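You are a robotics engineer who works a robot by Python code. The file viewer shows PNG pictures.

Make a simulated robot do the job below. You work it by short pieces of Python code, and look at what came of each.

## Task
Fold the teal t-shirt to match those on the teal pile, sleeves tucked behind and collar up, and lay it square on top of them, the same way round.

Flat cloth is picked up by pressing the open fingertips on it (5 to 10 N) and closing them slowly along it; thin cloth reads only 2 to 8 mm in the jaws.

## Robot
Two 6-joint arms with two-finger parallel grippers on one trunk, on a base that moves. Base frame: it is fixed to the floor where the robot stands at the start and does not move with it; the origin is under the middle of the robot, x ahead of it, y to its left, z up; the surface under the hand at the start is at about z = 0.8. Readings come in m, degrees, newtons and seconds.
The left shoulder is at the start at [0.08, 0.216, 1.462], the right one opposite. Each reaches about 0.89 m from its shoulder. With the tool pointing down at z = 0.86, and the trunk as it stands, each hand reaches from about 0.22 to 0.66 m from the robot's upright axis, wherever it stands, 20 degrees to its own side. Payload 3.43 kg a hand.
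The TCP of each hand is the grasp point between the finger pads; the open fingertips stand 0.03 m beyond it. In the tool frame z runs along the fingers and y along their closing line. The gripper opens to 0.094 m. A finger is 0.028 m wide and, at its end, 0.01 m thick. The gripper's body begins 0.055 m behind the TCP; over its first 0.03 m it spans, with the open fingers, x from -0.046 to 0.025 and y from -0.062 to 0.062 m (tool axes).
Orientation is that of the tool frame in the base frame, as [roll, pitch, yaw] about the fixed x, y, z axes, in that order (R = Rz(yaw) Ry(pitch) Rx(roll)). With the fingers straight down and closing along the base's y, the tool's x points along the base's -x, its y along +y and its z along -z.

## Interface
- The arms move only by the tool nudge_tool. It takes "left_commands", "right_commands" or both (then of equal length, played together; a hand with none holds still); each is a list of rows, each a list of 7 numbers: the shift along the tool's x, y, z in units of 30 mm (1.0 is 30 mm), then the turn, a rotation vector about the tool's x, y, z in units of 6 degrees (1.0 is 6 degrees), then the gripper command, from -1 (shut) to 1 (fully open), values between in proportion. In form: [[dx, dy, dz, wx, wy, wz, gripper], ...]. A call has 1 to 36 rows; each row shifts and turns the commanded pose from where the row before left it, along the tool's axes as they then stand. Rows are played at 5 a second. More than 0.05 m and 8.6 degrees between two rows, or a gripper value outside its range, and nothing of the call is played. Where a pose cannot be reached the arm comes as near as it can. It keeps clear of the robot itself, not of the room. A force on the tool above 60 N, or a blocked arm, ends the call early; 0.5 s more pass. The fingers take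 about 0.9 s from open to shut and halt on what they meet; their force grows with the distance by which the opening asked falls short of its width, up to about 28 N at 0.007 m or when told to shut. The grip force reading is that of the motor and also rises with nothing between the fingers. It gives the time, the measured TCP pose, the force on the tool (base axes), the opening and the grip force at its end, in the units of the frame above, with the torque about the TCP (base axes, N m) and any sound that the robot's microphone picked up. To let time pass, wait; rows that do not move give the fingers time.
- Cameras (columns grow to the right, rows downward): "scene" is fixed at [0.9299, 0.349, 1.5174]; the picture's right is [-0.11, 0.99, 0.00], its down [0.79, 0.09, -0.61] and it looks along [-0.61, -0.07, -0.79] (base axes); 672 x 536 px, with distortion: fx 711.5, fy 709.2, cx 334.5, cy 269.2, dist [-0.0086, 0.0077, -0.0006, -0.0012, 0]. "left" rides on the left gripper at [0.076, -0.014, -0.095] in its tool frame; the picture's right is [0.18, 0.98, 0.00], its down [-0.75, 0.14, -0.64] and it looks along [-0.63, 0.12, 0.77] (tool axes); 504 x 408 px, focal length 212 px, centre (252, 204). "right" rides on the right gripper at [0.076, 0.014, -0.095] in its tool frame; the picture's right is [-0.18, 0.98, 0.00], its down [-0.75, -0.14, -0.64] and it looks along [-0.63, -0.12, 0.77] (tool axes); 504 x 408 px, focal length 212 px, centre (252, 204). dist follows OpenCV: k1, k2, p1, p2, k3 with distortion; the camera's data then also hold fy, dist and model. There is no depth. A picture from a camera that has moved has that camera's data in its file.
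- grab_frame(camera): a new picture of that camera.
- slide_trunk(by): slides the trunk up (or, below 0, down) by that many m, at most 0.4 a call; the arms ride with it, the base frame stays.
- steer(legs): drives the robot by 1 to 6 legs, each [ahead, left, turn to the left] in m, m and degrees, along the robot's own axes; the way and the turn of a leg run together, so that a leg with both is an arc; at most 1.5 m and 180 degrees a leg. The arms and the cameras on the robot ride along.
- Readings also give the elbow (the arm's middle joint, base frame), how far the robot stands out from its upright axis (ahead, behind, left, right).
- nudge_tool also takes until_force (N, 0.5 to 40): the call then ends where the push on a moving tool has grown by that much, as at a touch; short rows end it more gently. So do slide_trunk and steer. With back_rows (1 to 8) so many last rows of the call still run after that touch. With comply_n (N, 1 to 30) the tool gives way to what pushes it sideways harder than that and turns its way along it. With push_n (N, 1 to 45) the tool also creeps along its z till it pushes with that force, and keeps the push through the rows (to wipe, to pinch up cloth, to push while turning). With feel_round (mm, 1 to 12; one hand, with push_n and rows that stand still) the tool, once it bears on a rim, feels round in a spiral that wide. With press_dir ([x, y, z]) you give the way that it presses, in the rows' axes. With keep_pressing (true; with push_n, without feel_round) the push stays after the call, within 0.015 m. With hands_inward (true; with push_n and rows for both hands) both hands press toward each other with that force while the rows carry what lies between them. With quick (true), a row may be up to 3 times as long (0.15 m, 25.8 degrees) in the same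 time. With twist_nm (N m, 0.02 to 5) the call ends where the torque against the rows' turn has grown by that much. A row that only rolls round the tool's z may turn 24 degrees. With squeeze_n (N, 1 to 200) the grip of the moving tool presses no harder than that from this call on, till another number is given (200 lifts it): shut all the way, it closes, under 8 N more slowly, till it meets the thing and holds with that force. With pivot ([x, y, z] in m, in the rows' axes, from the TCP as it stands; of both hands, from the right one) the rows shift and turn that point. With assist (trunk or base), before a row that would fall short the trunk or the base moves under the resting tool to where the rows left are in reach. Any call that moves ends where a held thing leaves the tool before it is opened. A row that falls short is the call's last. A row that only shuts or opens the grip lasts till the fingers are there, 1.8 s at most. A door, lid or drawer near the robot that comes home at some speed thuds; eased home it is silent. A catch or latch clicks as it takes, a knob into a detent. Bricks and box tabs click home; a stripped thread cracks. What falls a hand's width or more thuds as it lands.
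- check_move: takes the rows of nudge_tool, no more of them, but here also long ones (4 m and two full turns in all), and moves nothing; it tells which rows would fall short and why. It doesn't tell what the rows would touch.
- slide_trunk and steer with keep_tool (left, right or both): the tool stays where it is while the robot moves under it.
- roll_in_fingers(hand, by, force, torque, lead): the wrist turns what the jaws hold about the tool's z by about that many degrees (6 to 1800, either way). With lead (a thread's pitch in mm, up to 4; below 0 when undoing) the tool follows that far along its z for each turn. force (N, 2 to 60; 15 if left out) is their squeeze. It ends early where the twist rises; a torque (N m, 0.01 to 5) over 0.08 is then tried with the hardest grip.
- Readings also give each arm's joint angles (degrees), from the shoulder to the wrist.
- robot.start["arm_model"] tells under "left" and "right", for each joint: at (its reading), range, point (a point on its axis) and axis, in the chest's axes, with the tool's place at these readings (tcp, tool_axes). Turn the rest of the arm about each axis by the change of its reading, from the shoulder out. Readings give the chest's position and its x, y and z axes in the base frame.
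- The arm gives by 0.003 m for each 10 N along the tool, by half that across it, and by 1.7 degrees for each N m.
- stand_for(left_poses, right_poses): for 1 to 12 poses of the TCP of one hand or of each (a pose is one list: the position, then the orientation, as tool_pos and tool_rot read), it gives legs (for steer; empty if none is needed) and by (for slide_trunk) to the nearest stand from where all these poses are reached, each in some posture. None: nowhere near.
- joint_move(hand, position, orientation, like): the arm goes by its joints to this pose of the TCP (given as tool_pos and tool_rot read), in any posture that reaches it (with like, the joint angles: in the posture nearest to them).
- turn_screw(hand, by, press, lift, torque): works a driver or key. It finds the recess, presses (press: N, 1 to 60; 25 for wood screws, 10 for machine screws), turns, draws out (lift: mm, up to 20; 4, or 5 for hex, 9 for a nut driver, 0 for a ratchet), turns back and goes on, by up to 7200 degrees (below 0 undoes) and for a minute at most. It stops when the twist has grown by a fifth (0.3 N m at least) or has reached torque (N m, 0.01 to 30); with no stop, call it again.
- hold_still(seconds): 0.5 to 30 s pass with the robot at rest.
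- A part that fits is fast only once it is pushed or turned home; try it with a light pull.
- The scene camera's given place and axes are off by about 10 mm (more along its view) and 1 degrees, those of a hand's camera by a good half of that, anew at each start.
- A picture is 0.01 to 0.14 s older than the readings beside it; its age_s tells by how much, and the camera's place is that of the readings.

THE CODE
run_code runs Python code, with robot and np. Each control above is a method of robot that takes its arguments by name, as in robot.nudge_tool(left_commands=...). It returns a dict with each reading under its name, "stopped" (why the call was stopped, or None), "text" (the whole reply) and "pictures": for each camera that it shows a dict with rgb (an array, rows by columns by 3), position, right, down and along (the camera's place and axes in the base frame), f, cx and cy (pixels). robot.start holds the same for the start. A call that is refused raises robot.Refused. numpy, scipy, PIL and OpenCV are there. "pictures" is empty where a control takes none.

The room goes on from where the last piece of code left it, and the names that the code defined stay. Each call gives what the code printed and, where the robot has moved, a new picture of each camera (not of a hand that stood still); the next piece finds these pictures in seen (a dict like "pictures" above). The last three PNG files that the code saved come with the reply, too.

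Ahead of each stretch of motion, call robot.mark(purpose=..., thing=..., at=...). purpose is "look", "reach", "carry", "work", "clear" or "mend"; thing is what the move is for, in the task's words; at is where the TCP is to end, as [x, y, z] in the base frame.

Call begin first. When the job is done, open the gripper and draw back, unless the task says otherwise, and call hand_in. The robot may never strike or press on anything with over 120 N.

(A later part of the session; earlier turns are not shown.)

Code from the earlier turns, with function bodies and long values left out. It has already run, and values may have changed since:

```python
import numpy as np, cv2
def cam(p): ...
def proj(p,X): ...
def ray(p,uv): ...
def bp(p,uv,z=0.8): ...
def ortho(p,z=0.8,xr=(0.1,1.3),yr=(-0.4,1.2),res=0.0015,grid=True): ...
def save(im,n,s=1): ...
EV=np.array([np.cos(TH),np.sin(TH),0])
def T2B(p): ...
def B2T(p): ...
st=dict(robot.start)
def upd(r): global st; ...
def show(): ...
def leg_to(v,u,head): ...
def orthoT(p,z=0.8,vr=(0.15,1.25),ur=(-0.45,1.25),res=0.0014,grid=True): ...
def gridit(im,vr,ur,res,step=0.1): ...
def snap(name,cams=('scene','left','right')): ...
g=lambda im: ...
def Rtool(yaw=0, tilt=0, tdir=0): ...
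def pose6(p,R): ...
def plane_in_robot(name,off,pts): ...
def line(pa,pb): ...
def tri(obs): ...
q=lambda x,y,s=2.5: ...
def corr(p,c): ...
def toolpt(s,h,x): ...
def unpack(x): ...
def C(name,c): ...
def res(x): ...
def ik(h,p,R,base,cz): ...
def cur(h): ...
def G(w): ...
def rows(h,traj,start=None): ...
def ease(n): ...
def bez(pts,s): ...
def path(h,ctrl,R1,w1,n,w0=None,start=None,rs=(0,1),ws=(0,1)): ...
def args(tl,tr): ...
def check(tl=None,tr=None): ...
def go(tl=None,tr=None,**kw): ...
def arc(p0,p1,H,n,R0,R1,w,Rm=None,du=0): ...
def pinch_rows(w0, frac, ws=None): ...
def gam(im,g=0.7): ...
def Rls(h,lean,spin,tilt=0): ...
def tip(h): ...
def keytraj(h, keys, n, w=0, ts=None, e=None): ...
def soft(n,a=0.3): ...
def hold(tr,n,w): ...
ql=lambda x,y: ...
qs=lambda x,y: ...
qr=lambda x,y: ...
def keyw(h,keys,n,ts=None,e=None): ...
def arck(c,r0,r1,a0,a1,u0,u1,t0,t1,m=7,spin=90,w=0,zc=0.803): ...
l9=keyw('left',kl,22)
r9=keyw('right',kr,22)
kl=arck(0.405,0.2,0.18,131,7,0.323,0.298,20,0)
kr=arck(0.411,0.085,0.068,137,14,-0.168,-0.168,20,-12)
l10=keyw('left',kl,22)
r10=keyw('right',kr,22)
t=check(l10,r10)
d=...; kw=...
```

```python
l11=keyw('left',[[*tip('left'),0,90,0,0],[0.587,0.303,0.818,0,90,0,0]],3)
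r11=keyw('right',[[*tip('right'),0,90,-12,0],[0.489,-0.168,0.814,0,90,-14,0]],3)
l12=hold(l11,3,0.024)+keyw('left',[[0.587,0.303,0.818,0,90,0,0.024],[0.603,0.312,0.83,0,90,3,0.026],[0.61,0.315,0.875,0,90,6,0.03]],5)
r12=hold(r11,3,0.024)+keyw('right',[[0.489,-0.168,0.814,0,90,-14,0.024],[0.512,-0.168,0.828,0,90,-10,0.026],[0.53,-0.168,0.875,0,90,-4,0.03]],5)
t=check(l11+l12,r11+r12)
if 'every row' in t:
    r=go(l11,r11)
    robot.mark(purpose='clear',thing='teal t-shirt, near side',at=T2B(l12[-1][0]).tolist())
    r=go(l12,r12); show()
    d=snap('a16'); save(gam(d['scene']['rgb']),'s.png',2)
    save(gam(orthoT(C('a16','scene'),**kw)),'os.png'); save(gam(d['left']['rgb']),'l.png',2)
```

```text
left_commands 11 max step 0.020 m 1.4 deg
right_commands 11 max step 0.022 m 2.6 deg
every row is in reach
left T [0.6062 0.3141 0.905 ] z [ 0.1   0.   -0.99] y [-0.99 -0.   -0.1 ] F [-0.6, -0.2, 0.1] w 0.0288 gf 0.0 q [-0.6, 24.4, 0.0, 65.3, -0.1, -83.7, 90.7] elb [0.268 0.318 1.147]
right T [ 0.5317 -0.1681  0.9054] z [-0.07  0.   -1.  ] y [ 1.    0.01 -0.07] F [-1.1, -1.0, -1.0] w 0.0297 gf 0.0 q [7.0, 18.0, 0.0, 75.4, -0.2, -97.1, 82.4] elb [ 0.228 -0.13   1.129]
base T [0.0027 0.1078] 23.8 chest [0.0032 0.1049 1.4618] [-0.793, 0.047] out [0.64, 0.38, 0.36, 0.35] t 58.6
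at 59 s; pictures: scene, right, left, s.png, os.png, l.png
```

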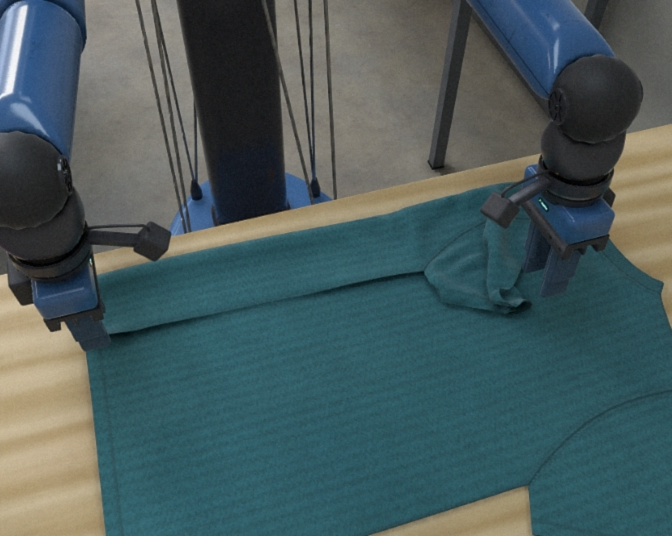

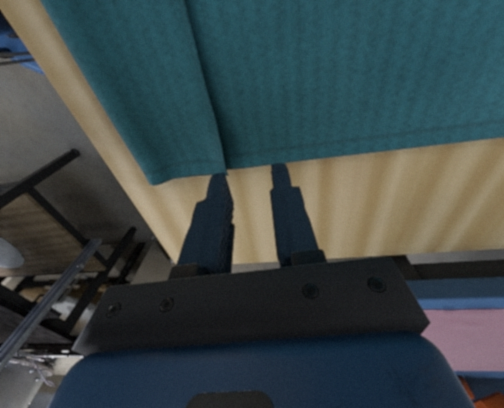

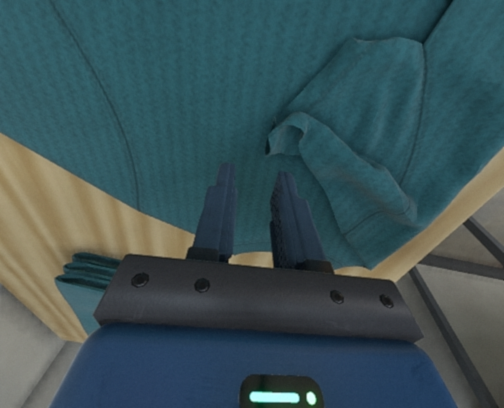

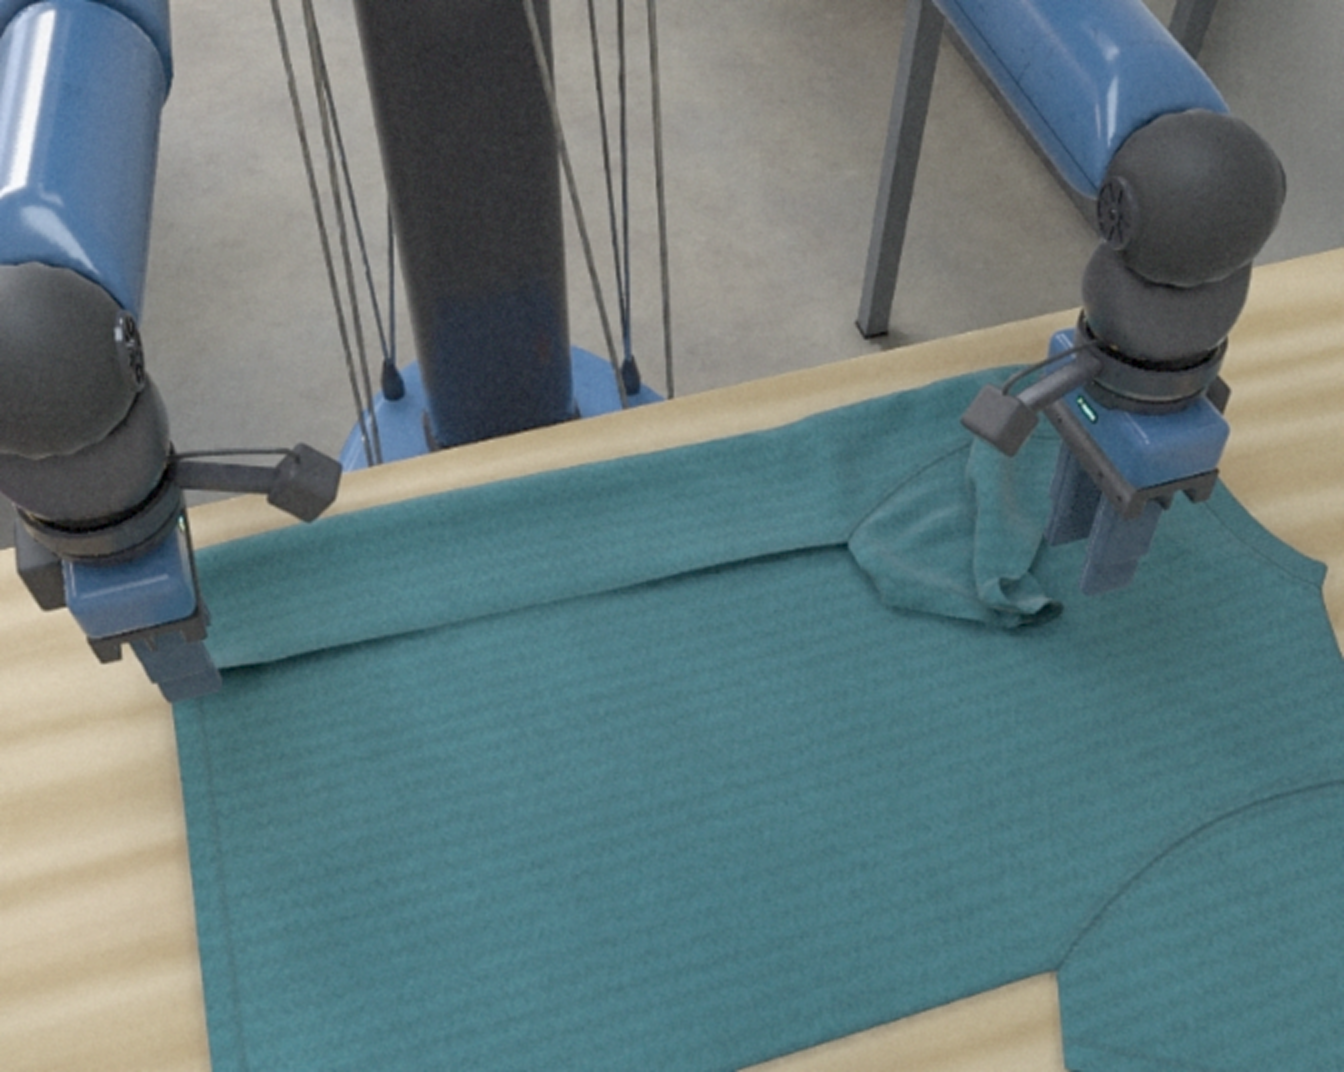

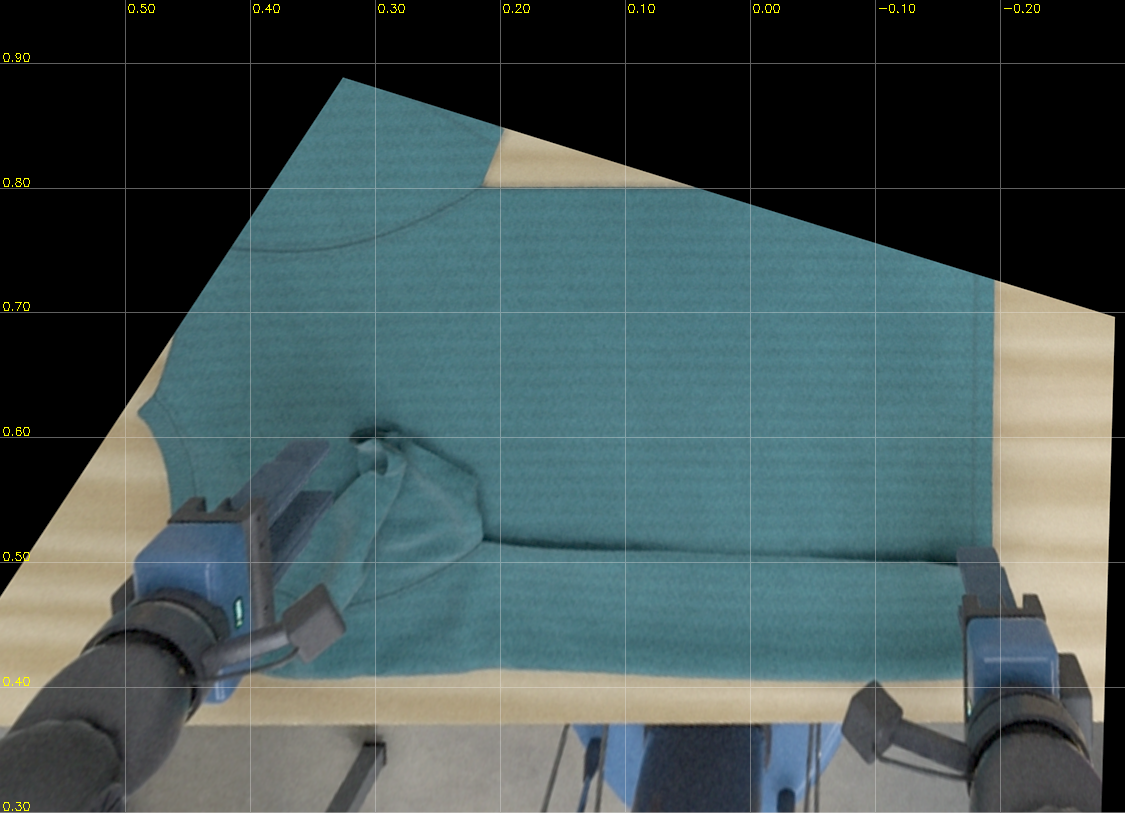

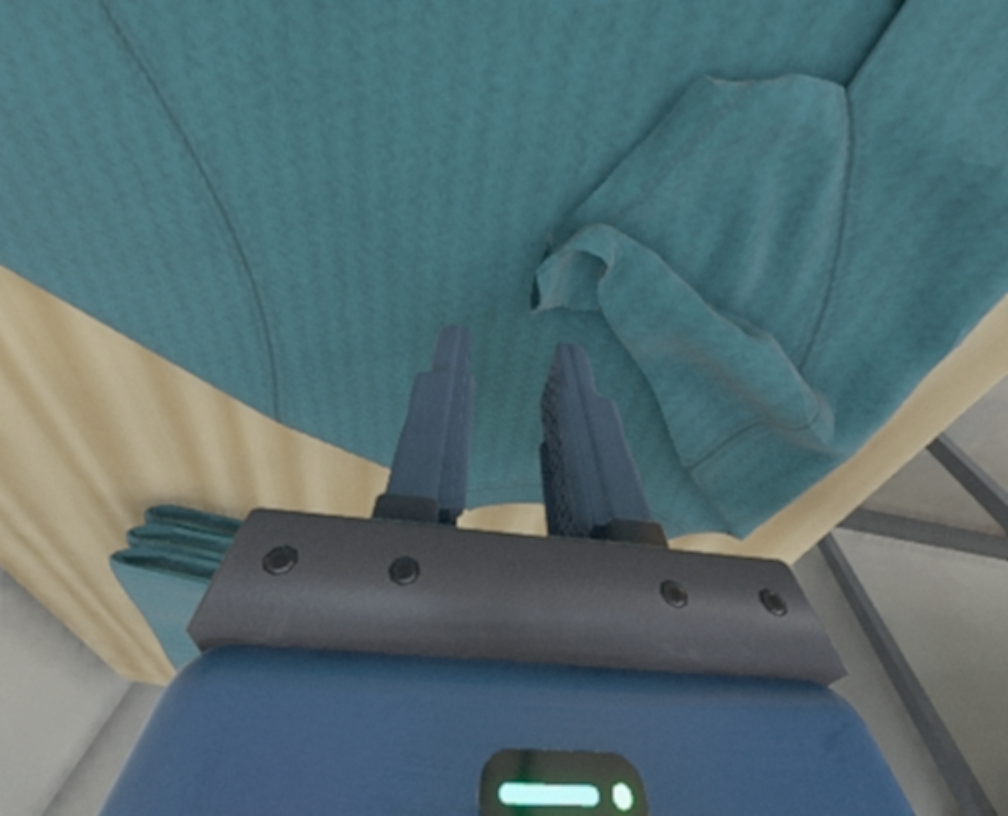

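```python
La,Sa=C('a16','left'),C('a16','scene')
save(gam(d['scene']['rgb'][180:340,400:580]),'s.png',6); save(gam(d['left']['rgb'][20:280,230:470]),'l.png',4)
b=(0.205,0.105,0)
for cz in (1.36,1.32,1.29,1.26):
  print('cz',cz)
  for h,tp,t in (('left',(0.905,0.32,0.803),0),('left',(0.86,0.32,0.93),10),('left',(0.69,0.32,0.99),25),('left',(0.55,0.32,0.93),25),('left',(0.49,0.32,0.82),20),('right',(0.79,-0.165,0.803),0),('right',(0.69,-0.165,0.88),15),('right',(0.61,-0.165,0.815),20)):
    R=Rtool(0,t); print(h,tp,t,ik(h,np.array(tp)-0.03*R[:,2],R,b,cz))
```

```text
cz 1.36
left (0.905, 0.32, 0.803) 0 far by 0.015
left (0.86, 0.32, 0.93) 10 yaw -0 q2 33 q4 80 q6 102 D 0.570 elbow [0.511 0.321 1.075]
left (0.69, 0.32, 0.99) 25 yaw -0 q2 3 q4 133 q6 111 D 0.344 elbow [0.343 0.321 1.001]
left (0.55, 0.32, 0.93) 25 yaw -0 q2 -27 q4 146 q6 94 D 0.273 elbow [0.156 0.322 1.02 ]
left (0.49, 0.32, 0.82) 20 yaw -0 q2 -38 q4 133 q6 75 D 0.343 elbow [0.09  0.323 1.053]
right (0.79, -0.165, 0.803) 0 yaw -6 q2 25 q4 69 q6 95 D 0.601 elbow [ 0.472 -0.131  1.049]
right (0.69, -0.165, 0.88) 15 yaw -9 q2 2 q4 115 q6 102 D 0.431 elbow [ 0.332 -0.118  0.999]
right (0.61, -0.165, 0.815) 20 yaw -12 q2 -17 q4 119 q6 83 D 0.410 elbow [ 0.219 -0.096  1.002]
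cz 1.32
left (0.905, 0.32, 0.803) 0 yaw -0 q2 55 q4 22 q6 78 D 0.681 elbow [0.603 0.32  1.143]
left (0.86, 0.32, 0.93) 10 yaw -0 q2 35 q4 83 q6 108 D 0.557 elbow [0.522 0.321 1.044]
left (0.69, 0.32, 0.99) 25 yaw -0 q2 8 q4 136 q6 119 D 0.327 elbow [0.375 0.321 0.967]
left (0.55, 0.32, 0.93) 25 yaw -0 q2 -22 q4 152 q6 104 D 0.242 elbow [0.181 0.322 0.971]
left (0.49, 0.32, 0.82) 20 yaw -0 q2 -38 q4 140 q6 82 D 0.306 elbow [0.091 0.323 1.012]
right (0.79, -0.165, 0.803) 0 yaw -6 q2 26 q4 76 q6 102 D 0.581 elbow [ 0.473 -0.131  1.009]
right (0.69, -0.165, 0.88) 15 yaw -9 q2 4 q4 119 q6 109 D 0.408 elbow [ 0.348 -0.121  0.962]
right (0.61, -0.165, 0.815) 20 yaw -12 q2 -15 q4 126 q6 91 D 0.379 elbow [ 0.226 -0.098  0.961]
cz 1.29
left (0.905, 0.32, 0.803) 0 yaw -0 q2 51 q4 36 q6 87 D 0.669 elbow [0.59  0.321 1.091]
left (0.86, 0.32, 0.93) 10 yaw -0 q2 37 q4 86 q6 112 D 0.549 elbow [0.531 0.321 1.022]
left (0.69, 0.32, 0.99) 25 yaw -0 q2 13 q4 138 q6 125 D 0.318 elbow [0.402 0.321 0.945]
left (0.55, 0.32, 0.93) 25 yaw -0 q2 -18 q4 155 q6 112 D 0.222 elbow [0.209 0.321 0.934]
left (0.49, 0.32, 0.82) 20 yaw -0 q2 -37 q4 145 q6 88 D 0.279 elbow [0.096 0.323 0.979]
right (0.79, -0.165, 0.803) 0 yaw -6 q2 26 q4 81 q6 107 D 0.567 elbow [ 0.477 -0.132  0.982]
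right (0.69, -0.165, 0.88) 15 yaw -9 q2 7 q4 123 q6 114 D 0.394 elbow [ 0.363 -0.123  0.935]
right (0.61, -0.165, 0.815) 20 yaw -12 q2 -14 q4 130 q6 96 D 0.357 elbow [ 0.235 -0.1    0.93 ]
cz 1.26
left (0.905, 0.32, 0.803) 0 yaw -0 q2 50 q4 44 q6 94 D 0.659 elbow [0.586 0.321 1.055]
left (0.86, 0.32, 0.93) 10 yaw -0 q2 39 q4 87 q6 117 D 0.543 elbow [0.542 0.321 1.002]
left (0.69, 0.32, 0.99) 25 yaw -0 q2 18 q4 139 q6 132 D 0.311 elbow [0.43  0.321 0.926]
left (0.55, 0.32, 0.93) 25 yaw -0 q2 -12 q4 159 q6 122 D 0.203 elbow [0.245 0.321 0.898]
left (0.49, 0.32, 0.82) 20 yaw -0 q2 -35 q4 150 q6 94 D 0.252 elbow [0.105 0.322 0.944]
right (0.79, -0.165, 0.803) 0 yaw -6 q2 27 q4 84 q6 112 D 0.554 elbow [ 0.483 -0.132  0.955]
right (0.69, -0.165, 0.88) 15 yaw -9 q2 10 q4 125 q6 120 D 0.381 elbow [ 0.381 -0.126  0.909]
right (0.61, -0.165, 0.815) 20 yaw -12 q2 -12 q4 134 q6 103 D 0.336 elbow [ 0.248 -0.103  0.898]
at 59 s; pictures: s.png, l.png
```

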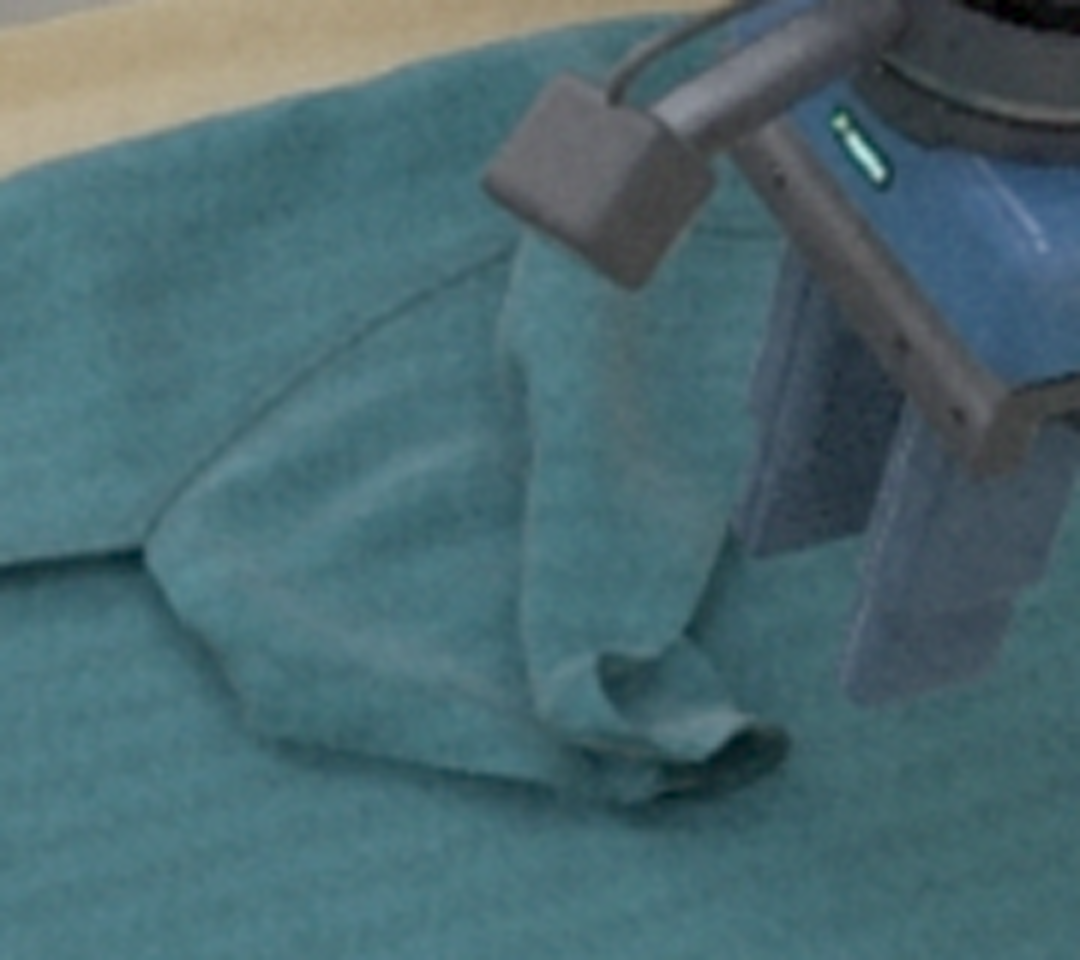

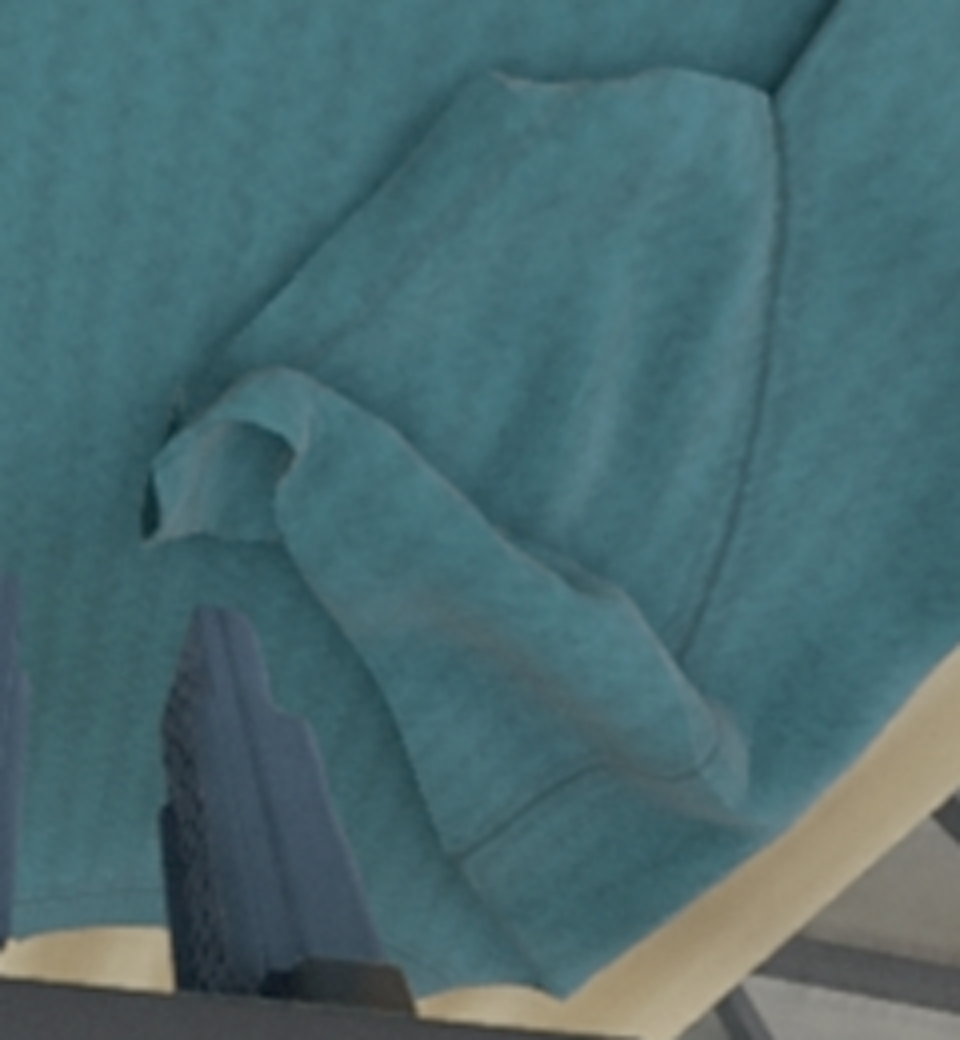

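```python
ql=lambda x,y:np.array(q(x,y,4))+[230,20]; qs=lambda x,y:np.array(q(x,y,6))+[400,180]
print('tipcurl',tri([(La,ql(150,543)),(Sa,qs(755,725))]))
print('arch',tri([(La,ql(297,450)),(Sa,qs(600,657))]))
print('ridge bump',tri([(La,ql(618,590)),(Sa,qs(505,340))]))
print('pit',tri([(La,ql(773,93)),(Sa,qs(145,548))]))
print('lowcorner',tri([(La,ql(493,70)),(Sa,qs(250,735))]))
for n,uv in (('shoulder pt',ql(457,860)),('fold end',ql(565,997)),('ridge end',ql(745,790)),('fold',ql(800,815))):
    print(n,[B2T(bp(La,[uv],z)[0]).round(3).tolist() for z in (0.81,0.825)])
```

```text
tipcurl (array([0.6008, 0.3125, 0.8226]), [0.002, 0.002])
arch (array([0.5754, 0.2886, 0.8201]), [0.0007, 0.0007])
ridge bump (array([0.5087, 0.2946, 0.8412]), [0.0005, 0.0005])
pit (array([0.5164, 0.2156, 0.8109]), [0.0008, 0.0008])
lowcorner (array([0.5611, 0.2212, 0.8023]), [0.001, 0.001])
shoulder pt [[0.483, 0.403, 0.81], [0.493, 0.39, 0.825]]
fold end [[0.418, 0.457, 0.81], [0.433, 0.439, 0.825]]
ridge end [[0.421, 0.356, 0.81], [0.436, 0.346, 0.825]]
fold [[0.402, 0.36, 0.81], [0.418, 0.35, 0.825]]
at 59 s; pictures: none, as the robot has not moved
```

```python
l13=keyw('left',[[*tip('left'),0,90,6,0.029],[0.55,0.268,0.862,0,90,2,0.045],[0.528,0.252,0.825,0,90,0,0.05],[0.526,0.27,0.8095,0,90,0,0.05],[0.526,0.34,0.809,0,90,0,0.05],[0.526,0.40,0.8095,0,90,0,0.05],[0.545,0.418,0.845,0,90,2,0.045],[0.60,0.40,0.885,0,90,6,0.03]],26,ts=[0,0.14,0.25,0.35,0.54,0.72,0.85,1],e=soft(26,0.2))
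r13=keyw('right',[[*tip('right'),0,90,-4,0.03],[0.56,-0.13,0.882,0,90,0,0.03],[0.59,-0.08,0.885,0,90,5,0.03]],26)
t=check(l13,r13)
if 'every row' in t:
    robot.mark(purpose='mend',thing='teal t-shirt, smooth the near sleeve',at=T2B(l13[-1][0]).tolist())
    r=go(l13,r13); show()
    d=snap('a17'); save(gam(d['scene']['rgb']),'s.png',2)
    save(gam(orthoT(C('a17','scene'),**kw)),'os.png'); save(gam(d['left']['rgb']),'l.png',2)
```

```text
left_commands 26 max step 0.021 m 1.1 deg
right_commands 26 max step 0.005 m 0.5 deg
every row is in reach
left T [0.5976 0.4003 0.915 ] z [ 0.1   0.   -0.99] y [-0.99  0.   -0.1 ] F [-0.7, 0.1, -0.2] w 0.0297 gf 0.0 q [9.3, 23.9, 0.0, 68.0, 0.7, -86.1, 80.9] elb [0.262 0.349 1.146]
right T [ 0.5874 -0.0805  0.9138] z [ 0.08 -0.   -1.  ] y [ 1.   -0.    0.08] F [-0.4, -0.5, -1.5] w 0.0297 gf 0.1 q [-3.8, 21.9, 0.0, 70.9, -0.5, -88.1, 93.9] elb [ 0.252 -0.1    1.14 ]
base T [0.0027 0.1078] 23.8 chest [0.0033 0.105  1.4618] [-0.793, 0.047] out [0.64, 0.38, 0.36, 0.35] t 64.3
at 64 s; pictures: scene, right, left, s.png, os.png, l.png
```

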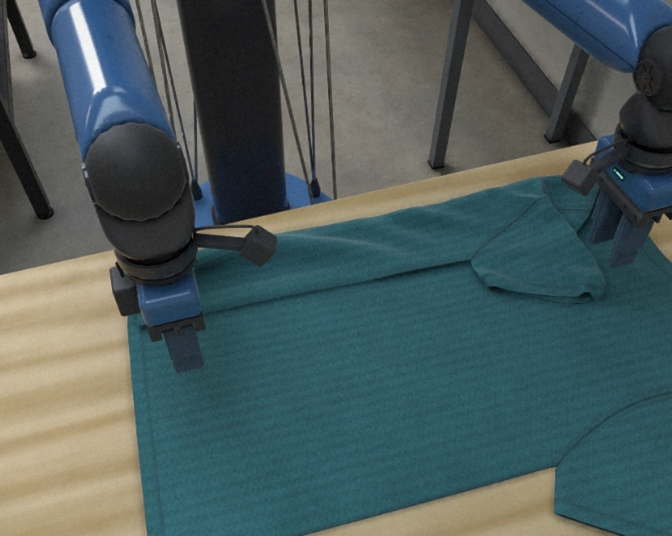

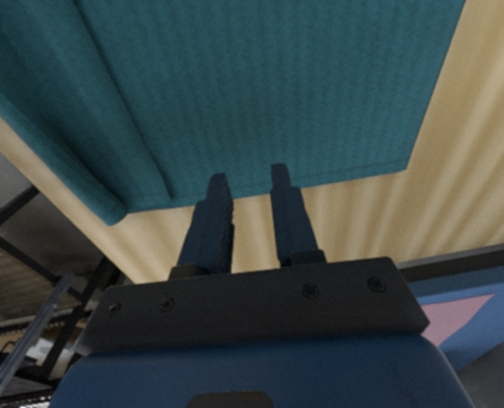

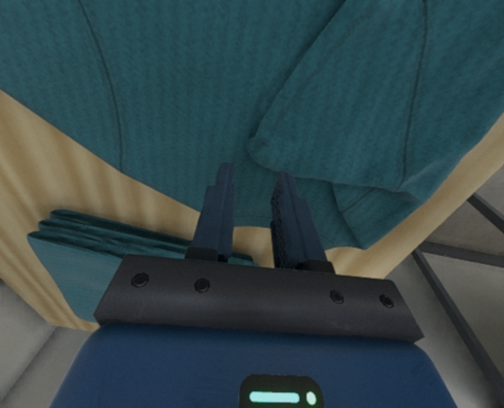

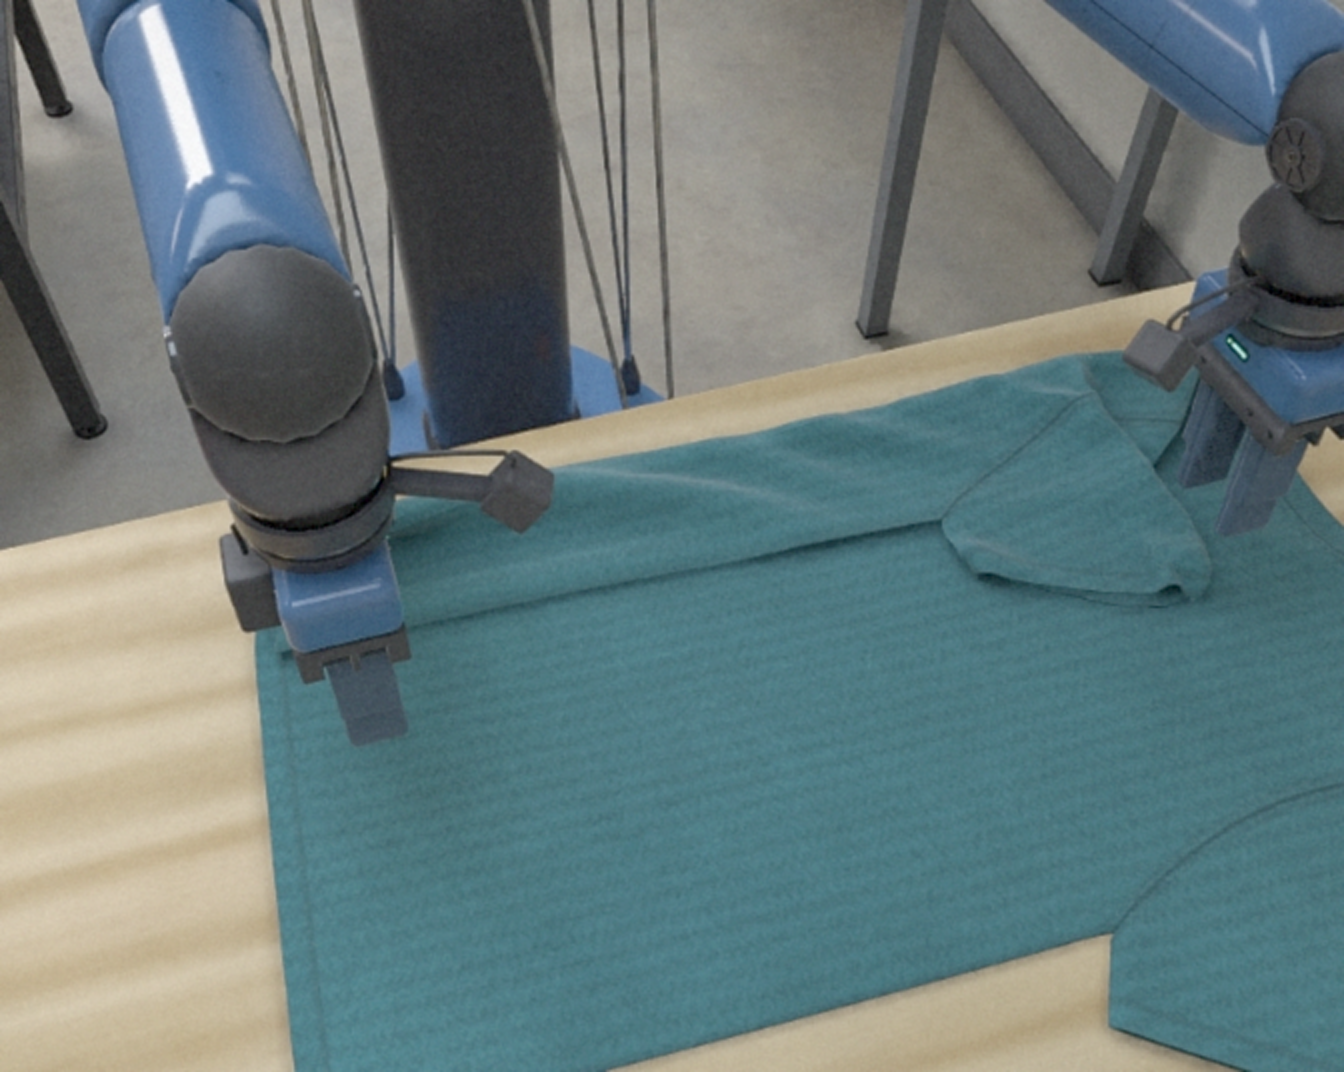

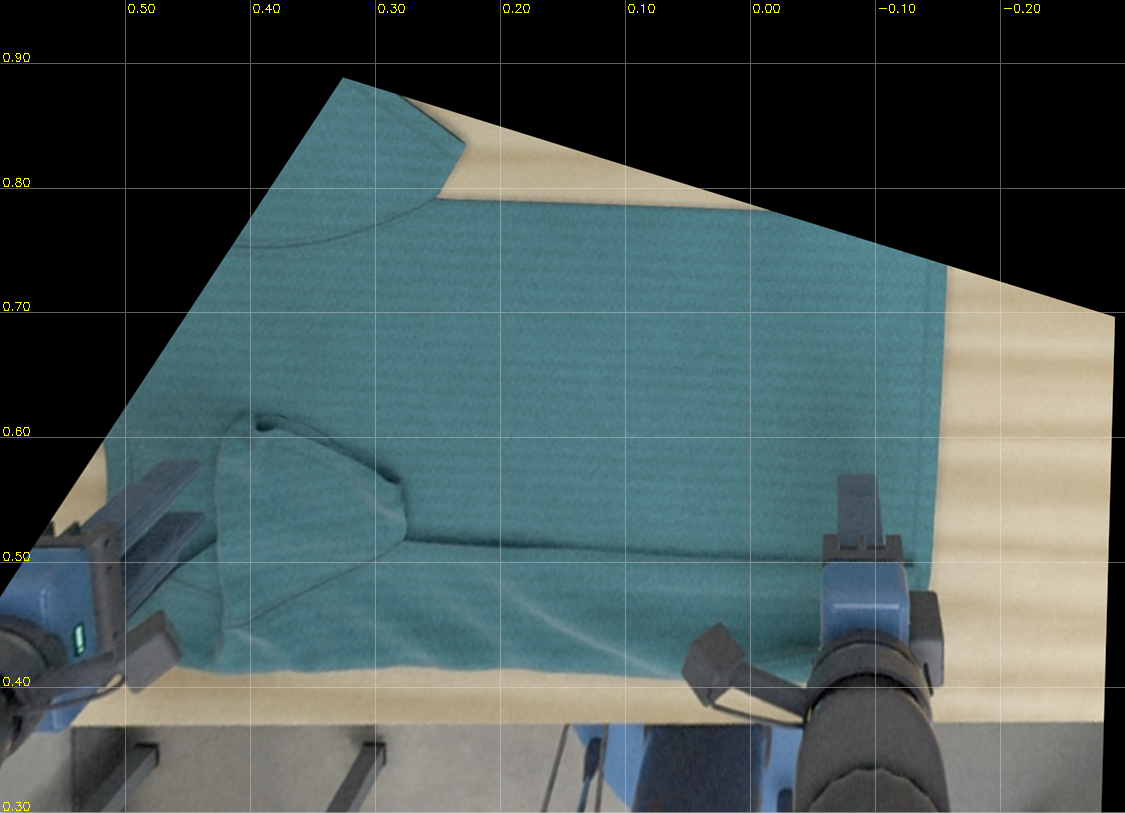

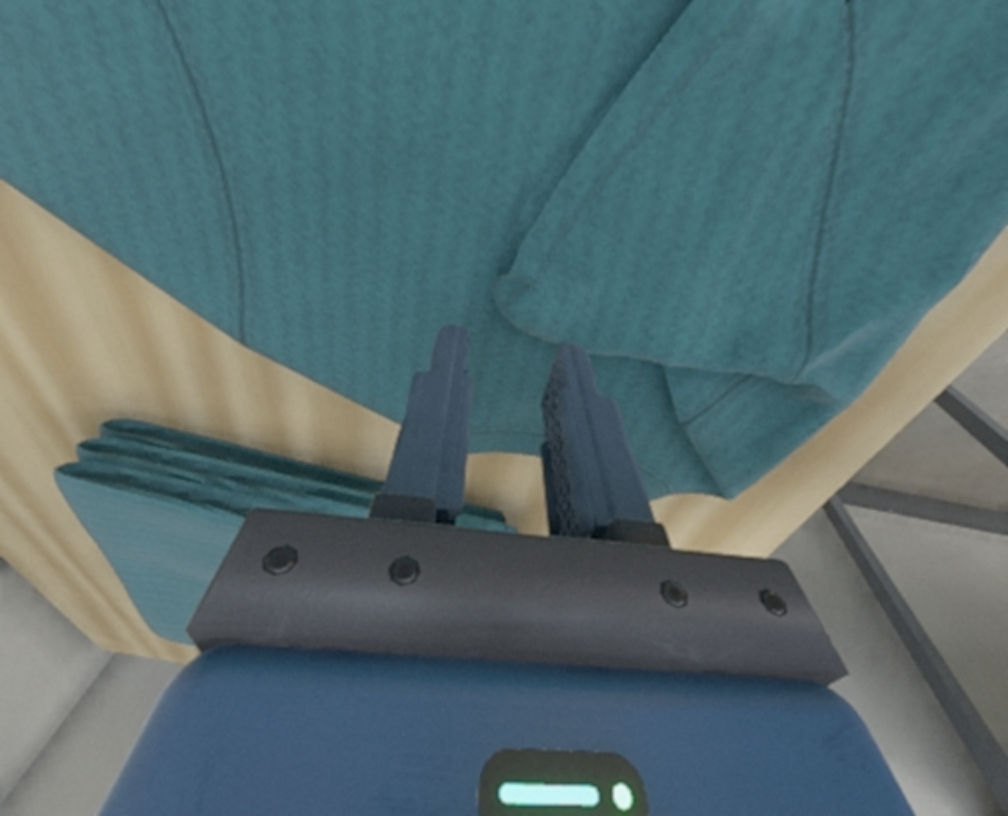

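```python
Ra=C('a17','right')
print('far hem corner',B2T(bp(Ra,[(408.5,169)],0.802)),'near fold hem',B2T(bp(Ra,[(110,225)],0.81)))
lg=leg_to(0.193,0.15,13.9); print(lg)
robot.mark(purpose='reach',thing='teal t-shirt, far sleeve and far hem corner',at=T2B([0.91,0.355,0.833]).tolist())
r=upd(robot.steer(legs=[lg])); show()
d=snap('b0')
kw=dict(z=0.802,vr=(0.35,1.05),ur=(-0.3,0.65),res=0.0008)
save(gam(orthoT(C('b0','left'),**kw)),'ol.png'); save(gam(orthoT(C('b0','right'),**kw)),'or.png')
```

```text
far hem corner [[ 0.7725 -0.159   0.802 ]] near fold hem [[ 0.4068 -0.1469  0.81  ]]
[0.18605653841981978, 0.058815478622605936, -9.9]
left T [0.8284 0.3354 0.9155] z [ 0.1  -0.01 -0.99] y [-0.98  0.17 -0.1 ] F [-1.8, 0.7, 0.0] w 0.0297 gf 0.0 q [9.3, 23.9, 0.0, 68.0, 0.7, -86.1, 80.9] elb [0.49  0.343 1.146]
right T [ 0.736  -0.1364  0.9144] z [ 0.08 -0.02 -1.  ] y [ 0.98 -0.17  0.08] F [-0.8, 0.2, -0.8] w 0.0297 gf 0.1 q [-3.8, 21.9, 0.0, 71.0, -0.5, -88.1, 93.9] elb [ 0.403 -0.098  1.14 ]
base T [0.1938 0.1476] 13.7 chest [0.1918 0.1466 1.4619] [-0.793, 0.047] out [0.64, 0.4, 0.35, 0.37] t 67.0
at 67 s; pictures: scene, right, left, ol.png, or.png
```

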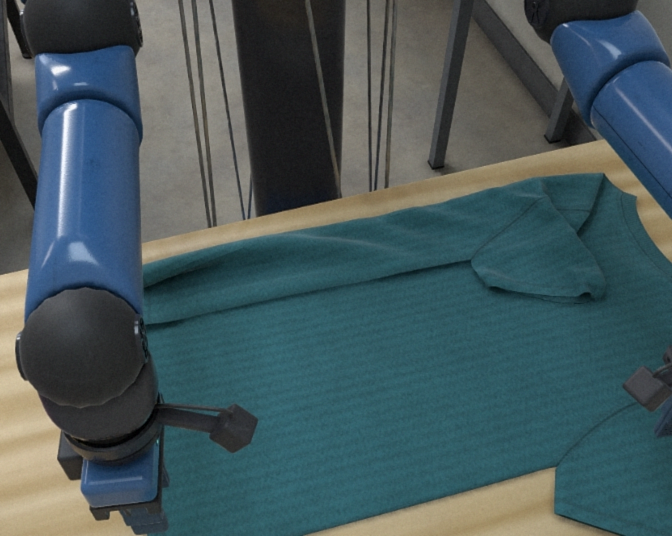

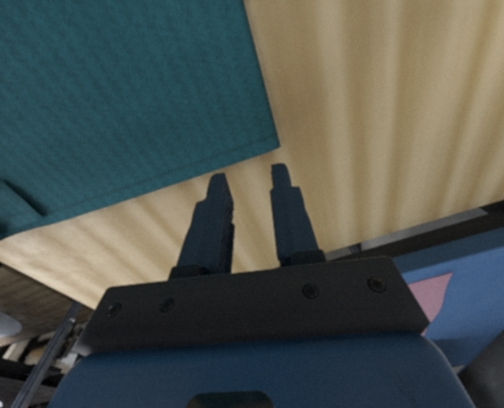

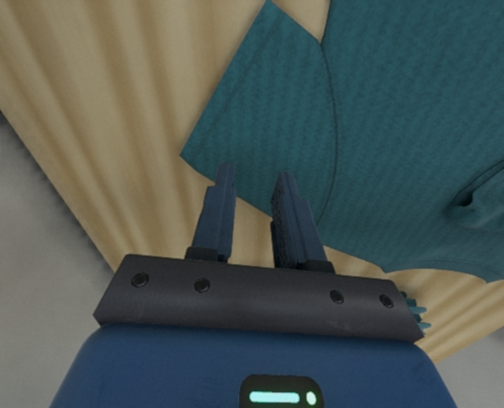

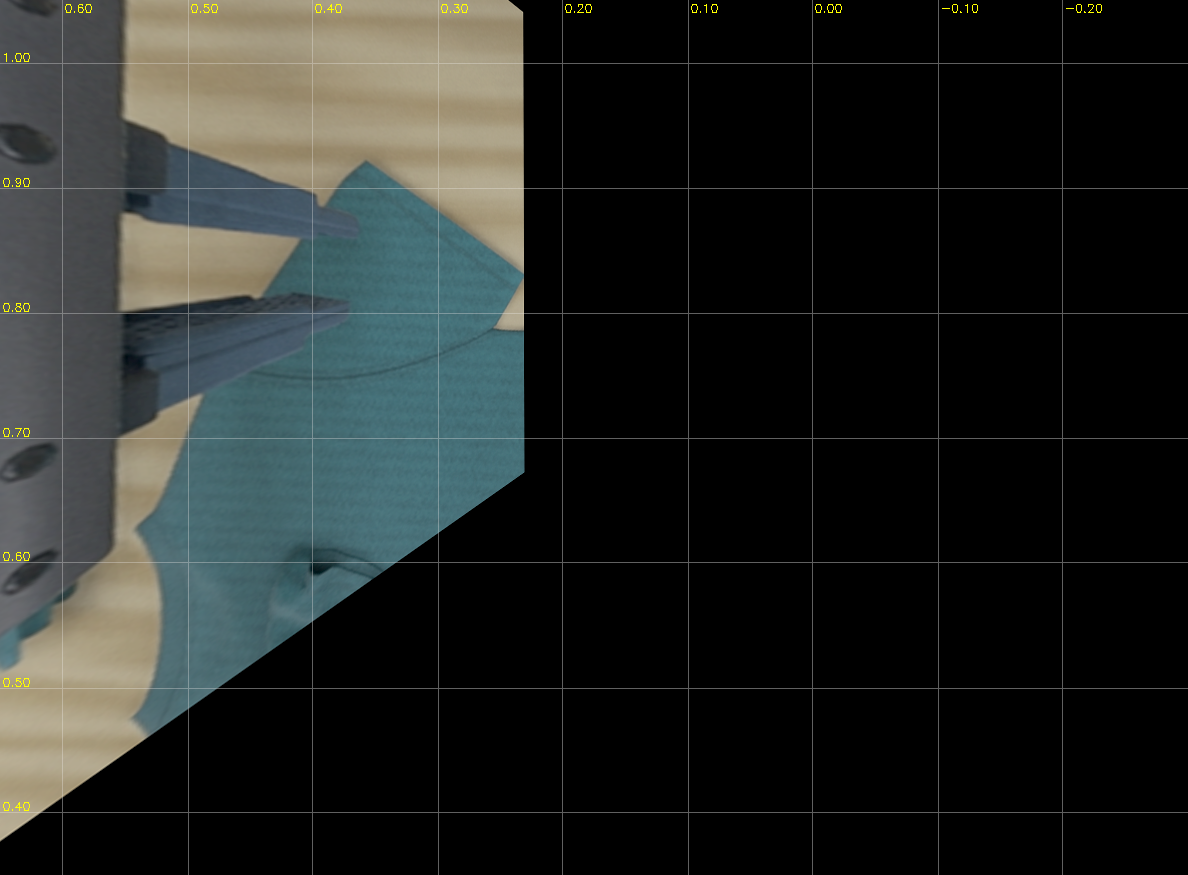

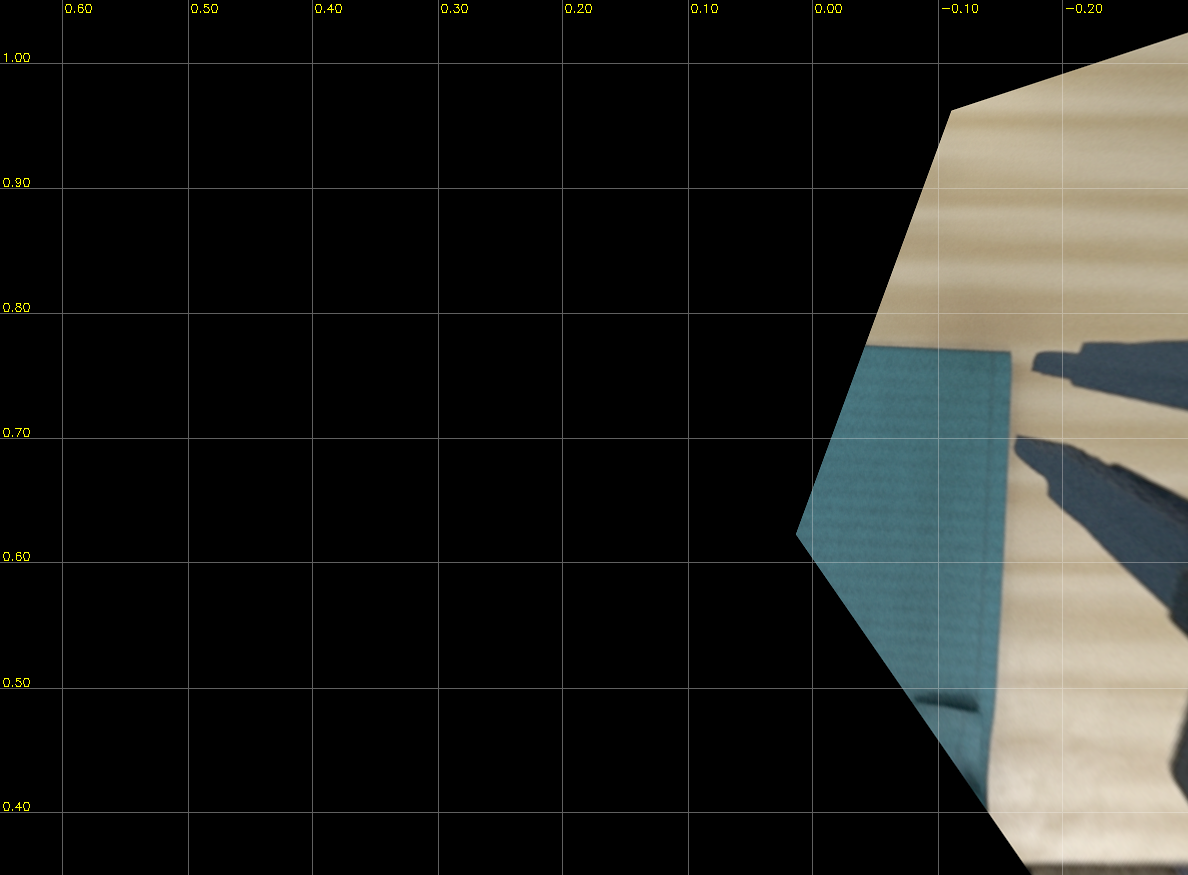

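```python
b=(0.192,0.1466,-10.2)
for cz in (1.31,1.30,1.29):
    print(cz)
    for h in ('left','right'): print(' ',h,ik(h,*cur(h),b,cz))
    for h,tp,t in (('left',(0.914,0.355,0.801),-4),('right',(0.766,-0.135,0.801),-4.5),('left',(0.85,0.355,0.93),15),('right',(0.735,-0.135,0.855),15)):
        R=Rtool(0,t); print(' ',h,tp,t,ik(h,np.array(tp)-0.03*R[:,2],R,b,cz))
```

```text
1.31
  left yaw 9 q2 27 q4 90 q6 112 D 0.534 elbow [0.509 0.342 1.006]
  right yaw 4 q2 26 q4 92 q6 113 D 0.526 elbow [ 0.424 -0.101  1.001]
  left (0.914, 0.355, 0.801) -4 yaw 11 q2 54 q4 25 q6 84 D 0.679 elbow [0.625 0.35  1.129]
  right (0.766, -0.135, 0.801) -4.5 yaw 5 q2 34 q4 63 q6 102 D 0.619 elbow [ 0.466 -0.103  1.032]
  left (0.85, 0.355, 0.93) 15 yaw 11 q2 27 q4 98 q6 110 D 0.504 elbow [0.508 0.349 1.005]
  right (0.735, -0.135, 0.855) 15 yaw 3 q2 17 q4 99 q6 101 D 0.500 elbow [ 0.375 -0.098  0.976]
1.3
  left yaw 9 q2 28 q4 91 q6 113 D 0.530 elbow [0.512 0.342 0.998]
  right yaw 4 q2 27 q4 93 q6 115 D 0.522 elbow [ 0.427 -0.101  0.993]
  left (0.914, 0.355, 0.801) -4 yaw 11 q2 53 q4 30 q6 87 D 0.675 elbow [0.62 0.35 1.11]
  right (0.766, -0.135, 0.801) -4.5 yaw 5 q2 34 q4 65 q6 103 D 0.615 elbow [ 0.467 -0.103  1.022]
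  left (0.85, 0.355, 0.93) 15 yaw 11 q2 28 q4 98 q6 112 D 0.501 elbow [0.512 0.349 0.998]
  right (0.735, -0.135, 0.855) 15 yaw 3 q2 18 q4 100 q6 103 D 0.496 elbow [ 0.378 -0.098  0.967]
1.29
  left yaw 9 q2 29 q4 92 q6 115 D 0.527 elbow [0.515 0.342 0.99 ]
  right yaw 4 q2 27 q4 94 q6 117 D 0.519 elbow [ 0.43  -0.101  0.985]
  left (0.914, 0.355, 0.801) -4 yaw 11 q2 52 q4 34 q6 90 D 0.672 elbow [0.616 0.35  1.095]
  right (0.766, -0.135, 0.801) -4.5 yaw 5 q2 35 q4 66 q6 105 D 0.610 elbow [ 0.467 -0.103  1.013]
  left (0.85, 0.355, 0.93) 15 yaw 11 q2 29 q4 99 q6 113 D 0.498 elbow [0.516 0.349 0.991]
  right (0.735, -0.135, 0.855) 15 yaw 3 q2 19 q4 101 q6 104 D 0.491 elbow [ 0.382 -0.099  0.958]
at 67 s; pictures: none, as the robot has not moved
```

```python
r=upd(robot.slide_trunk(by=-0.157,keep_tool='both')); show()
l14=path('left',[(0.885,0.35,0.90),(0.914,0.355,0.875),(0.914,0.355,0.838)],Rls('left',0,88,-4),0.035,9)
r14=path('right',[(0.755,-0.135,0.90),(0.7675,-0.135,0.87),(0.7675,-0.135,0.838)],Rls('right',0,88,-4.5),0.03,9)
t=check(l14,r14)
if 'every row' in t and not r['stopped']:
    r=go(l14,r14); show()
    d=snap('b1'); save(gam(d['left']['rgb']),'l.png',2); save(gam(d['right']['rgb']),'r.png',2)
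    for h,pt in (('left',[0.922,0.357,0.802]),('right',[0.770,-0.159,0.802])): print(h,tip(h),proj(C('b1',h),T2B(pt))*2)
```

```text
left T [0.83   0.3359 0.9149] z [ 0.1  -0.01 -0.99] y [-0.98  0.17 -0.1 ] F [0.4, 0.2, 0.4] w 0.0297 gf 0.1 q [9.3, 27.8, 0.0, 90.4, 0.8, -112.3, 81.2] elb [0.512 0.343 1.002]
right T [ 0.7377 -0.1358  0.9141] z [ 0.08 -0.02 -1.  ] y [ 0.98 -0.17  0.08] F [-0.9, -1.1, -1.4] w 0.0297 gf 0.1 q [-3.8, 26.2, 0.0, 92.9, -0.6, -114.3, 93.6] elb [ 0.427 -0.101  0.997]
base T [0.194  0.1478] 13.7 chest [0.1939 0.1468 1.3053] [-0.636, 0.204] out [0.64, 0.4, 0.35, 0.37] t 69.9
left_commands 9 max step 0.018 m 1.8 deg
right_commands 9 max step 0.012 m 2.2 deg
every row is in reach
left T [0.9135 0.3545 0.8385] z [-0.07  0.   -1.  ] y [-1.    0.04  0.07] F [-0.2, 0.8, 1.1] w 0.0357 gf 0.0 q [10.8, 50.4, 0.0, 35.5, -0.3, -89.7, 87.1] elb [0.613 0.35  1.103]
right T [ 0.7675 -0.1352  0.8379] z [-0.08  0.   -1.  ] y [ 1.    0.03 -0.08] F [-1.0, -1.0, 0.6] w 0.0297 gf 0.1 q [-4.1, 33.7, 0.0, 66.2, -0.3, -104.3, 82.2] elb [ 0.465 -0.103  1.024]
base T [0.194  0.1478] 13.7 chest [0.1939 0.1468 1.3052] [-0.636, 0.204] out [0.73, 0.4, 0.38, 0.37] t 72.2
left [0.9116 0.3546 0.8086] [[475.6606 361.7916]]
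right [ 0.7652 -0.1352  0.808 ] [[525.8663 407.6868]]
at 72 s; pictures: scene, right, left, l.png, r.png
```

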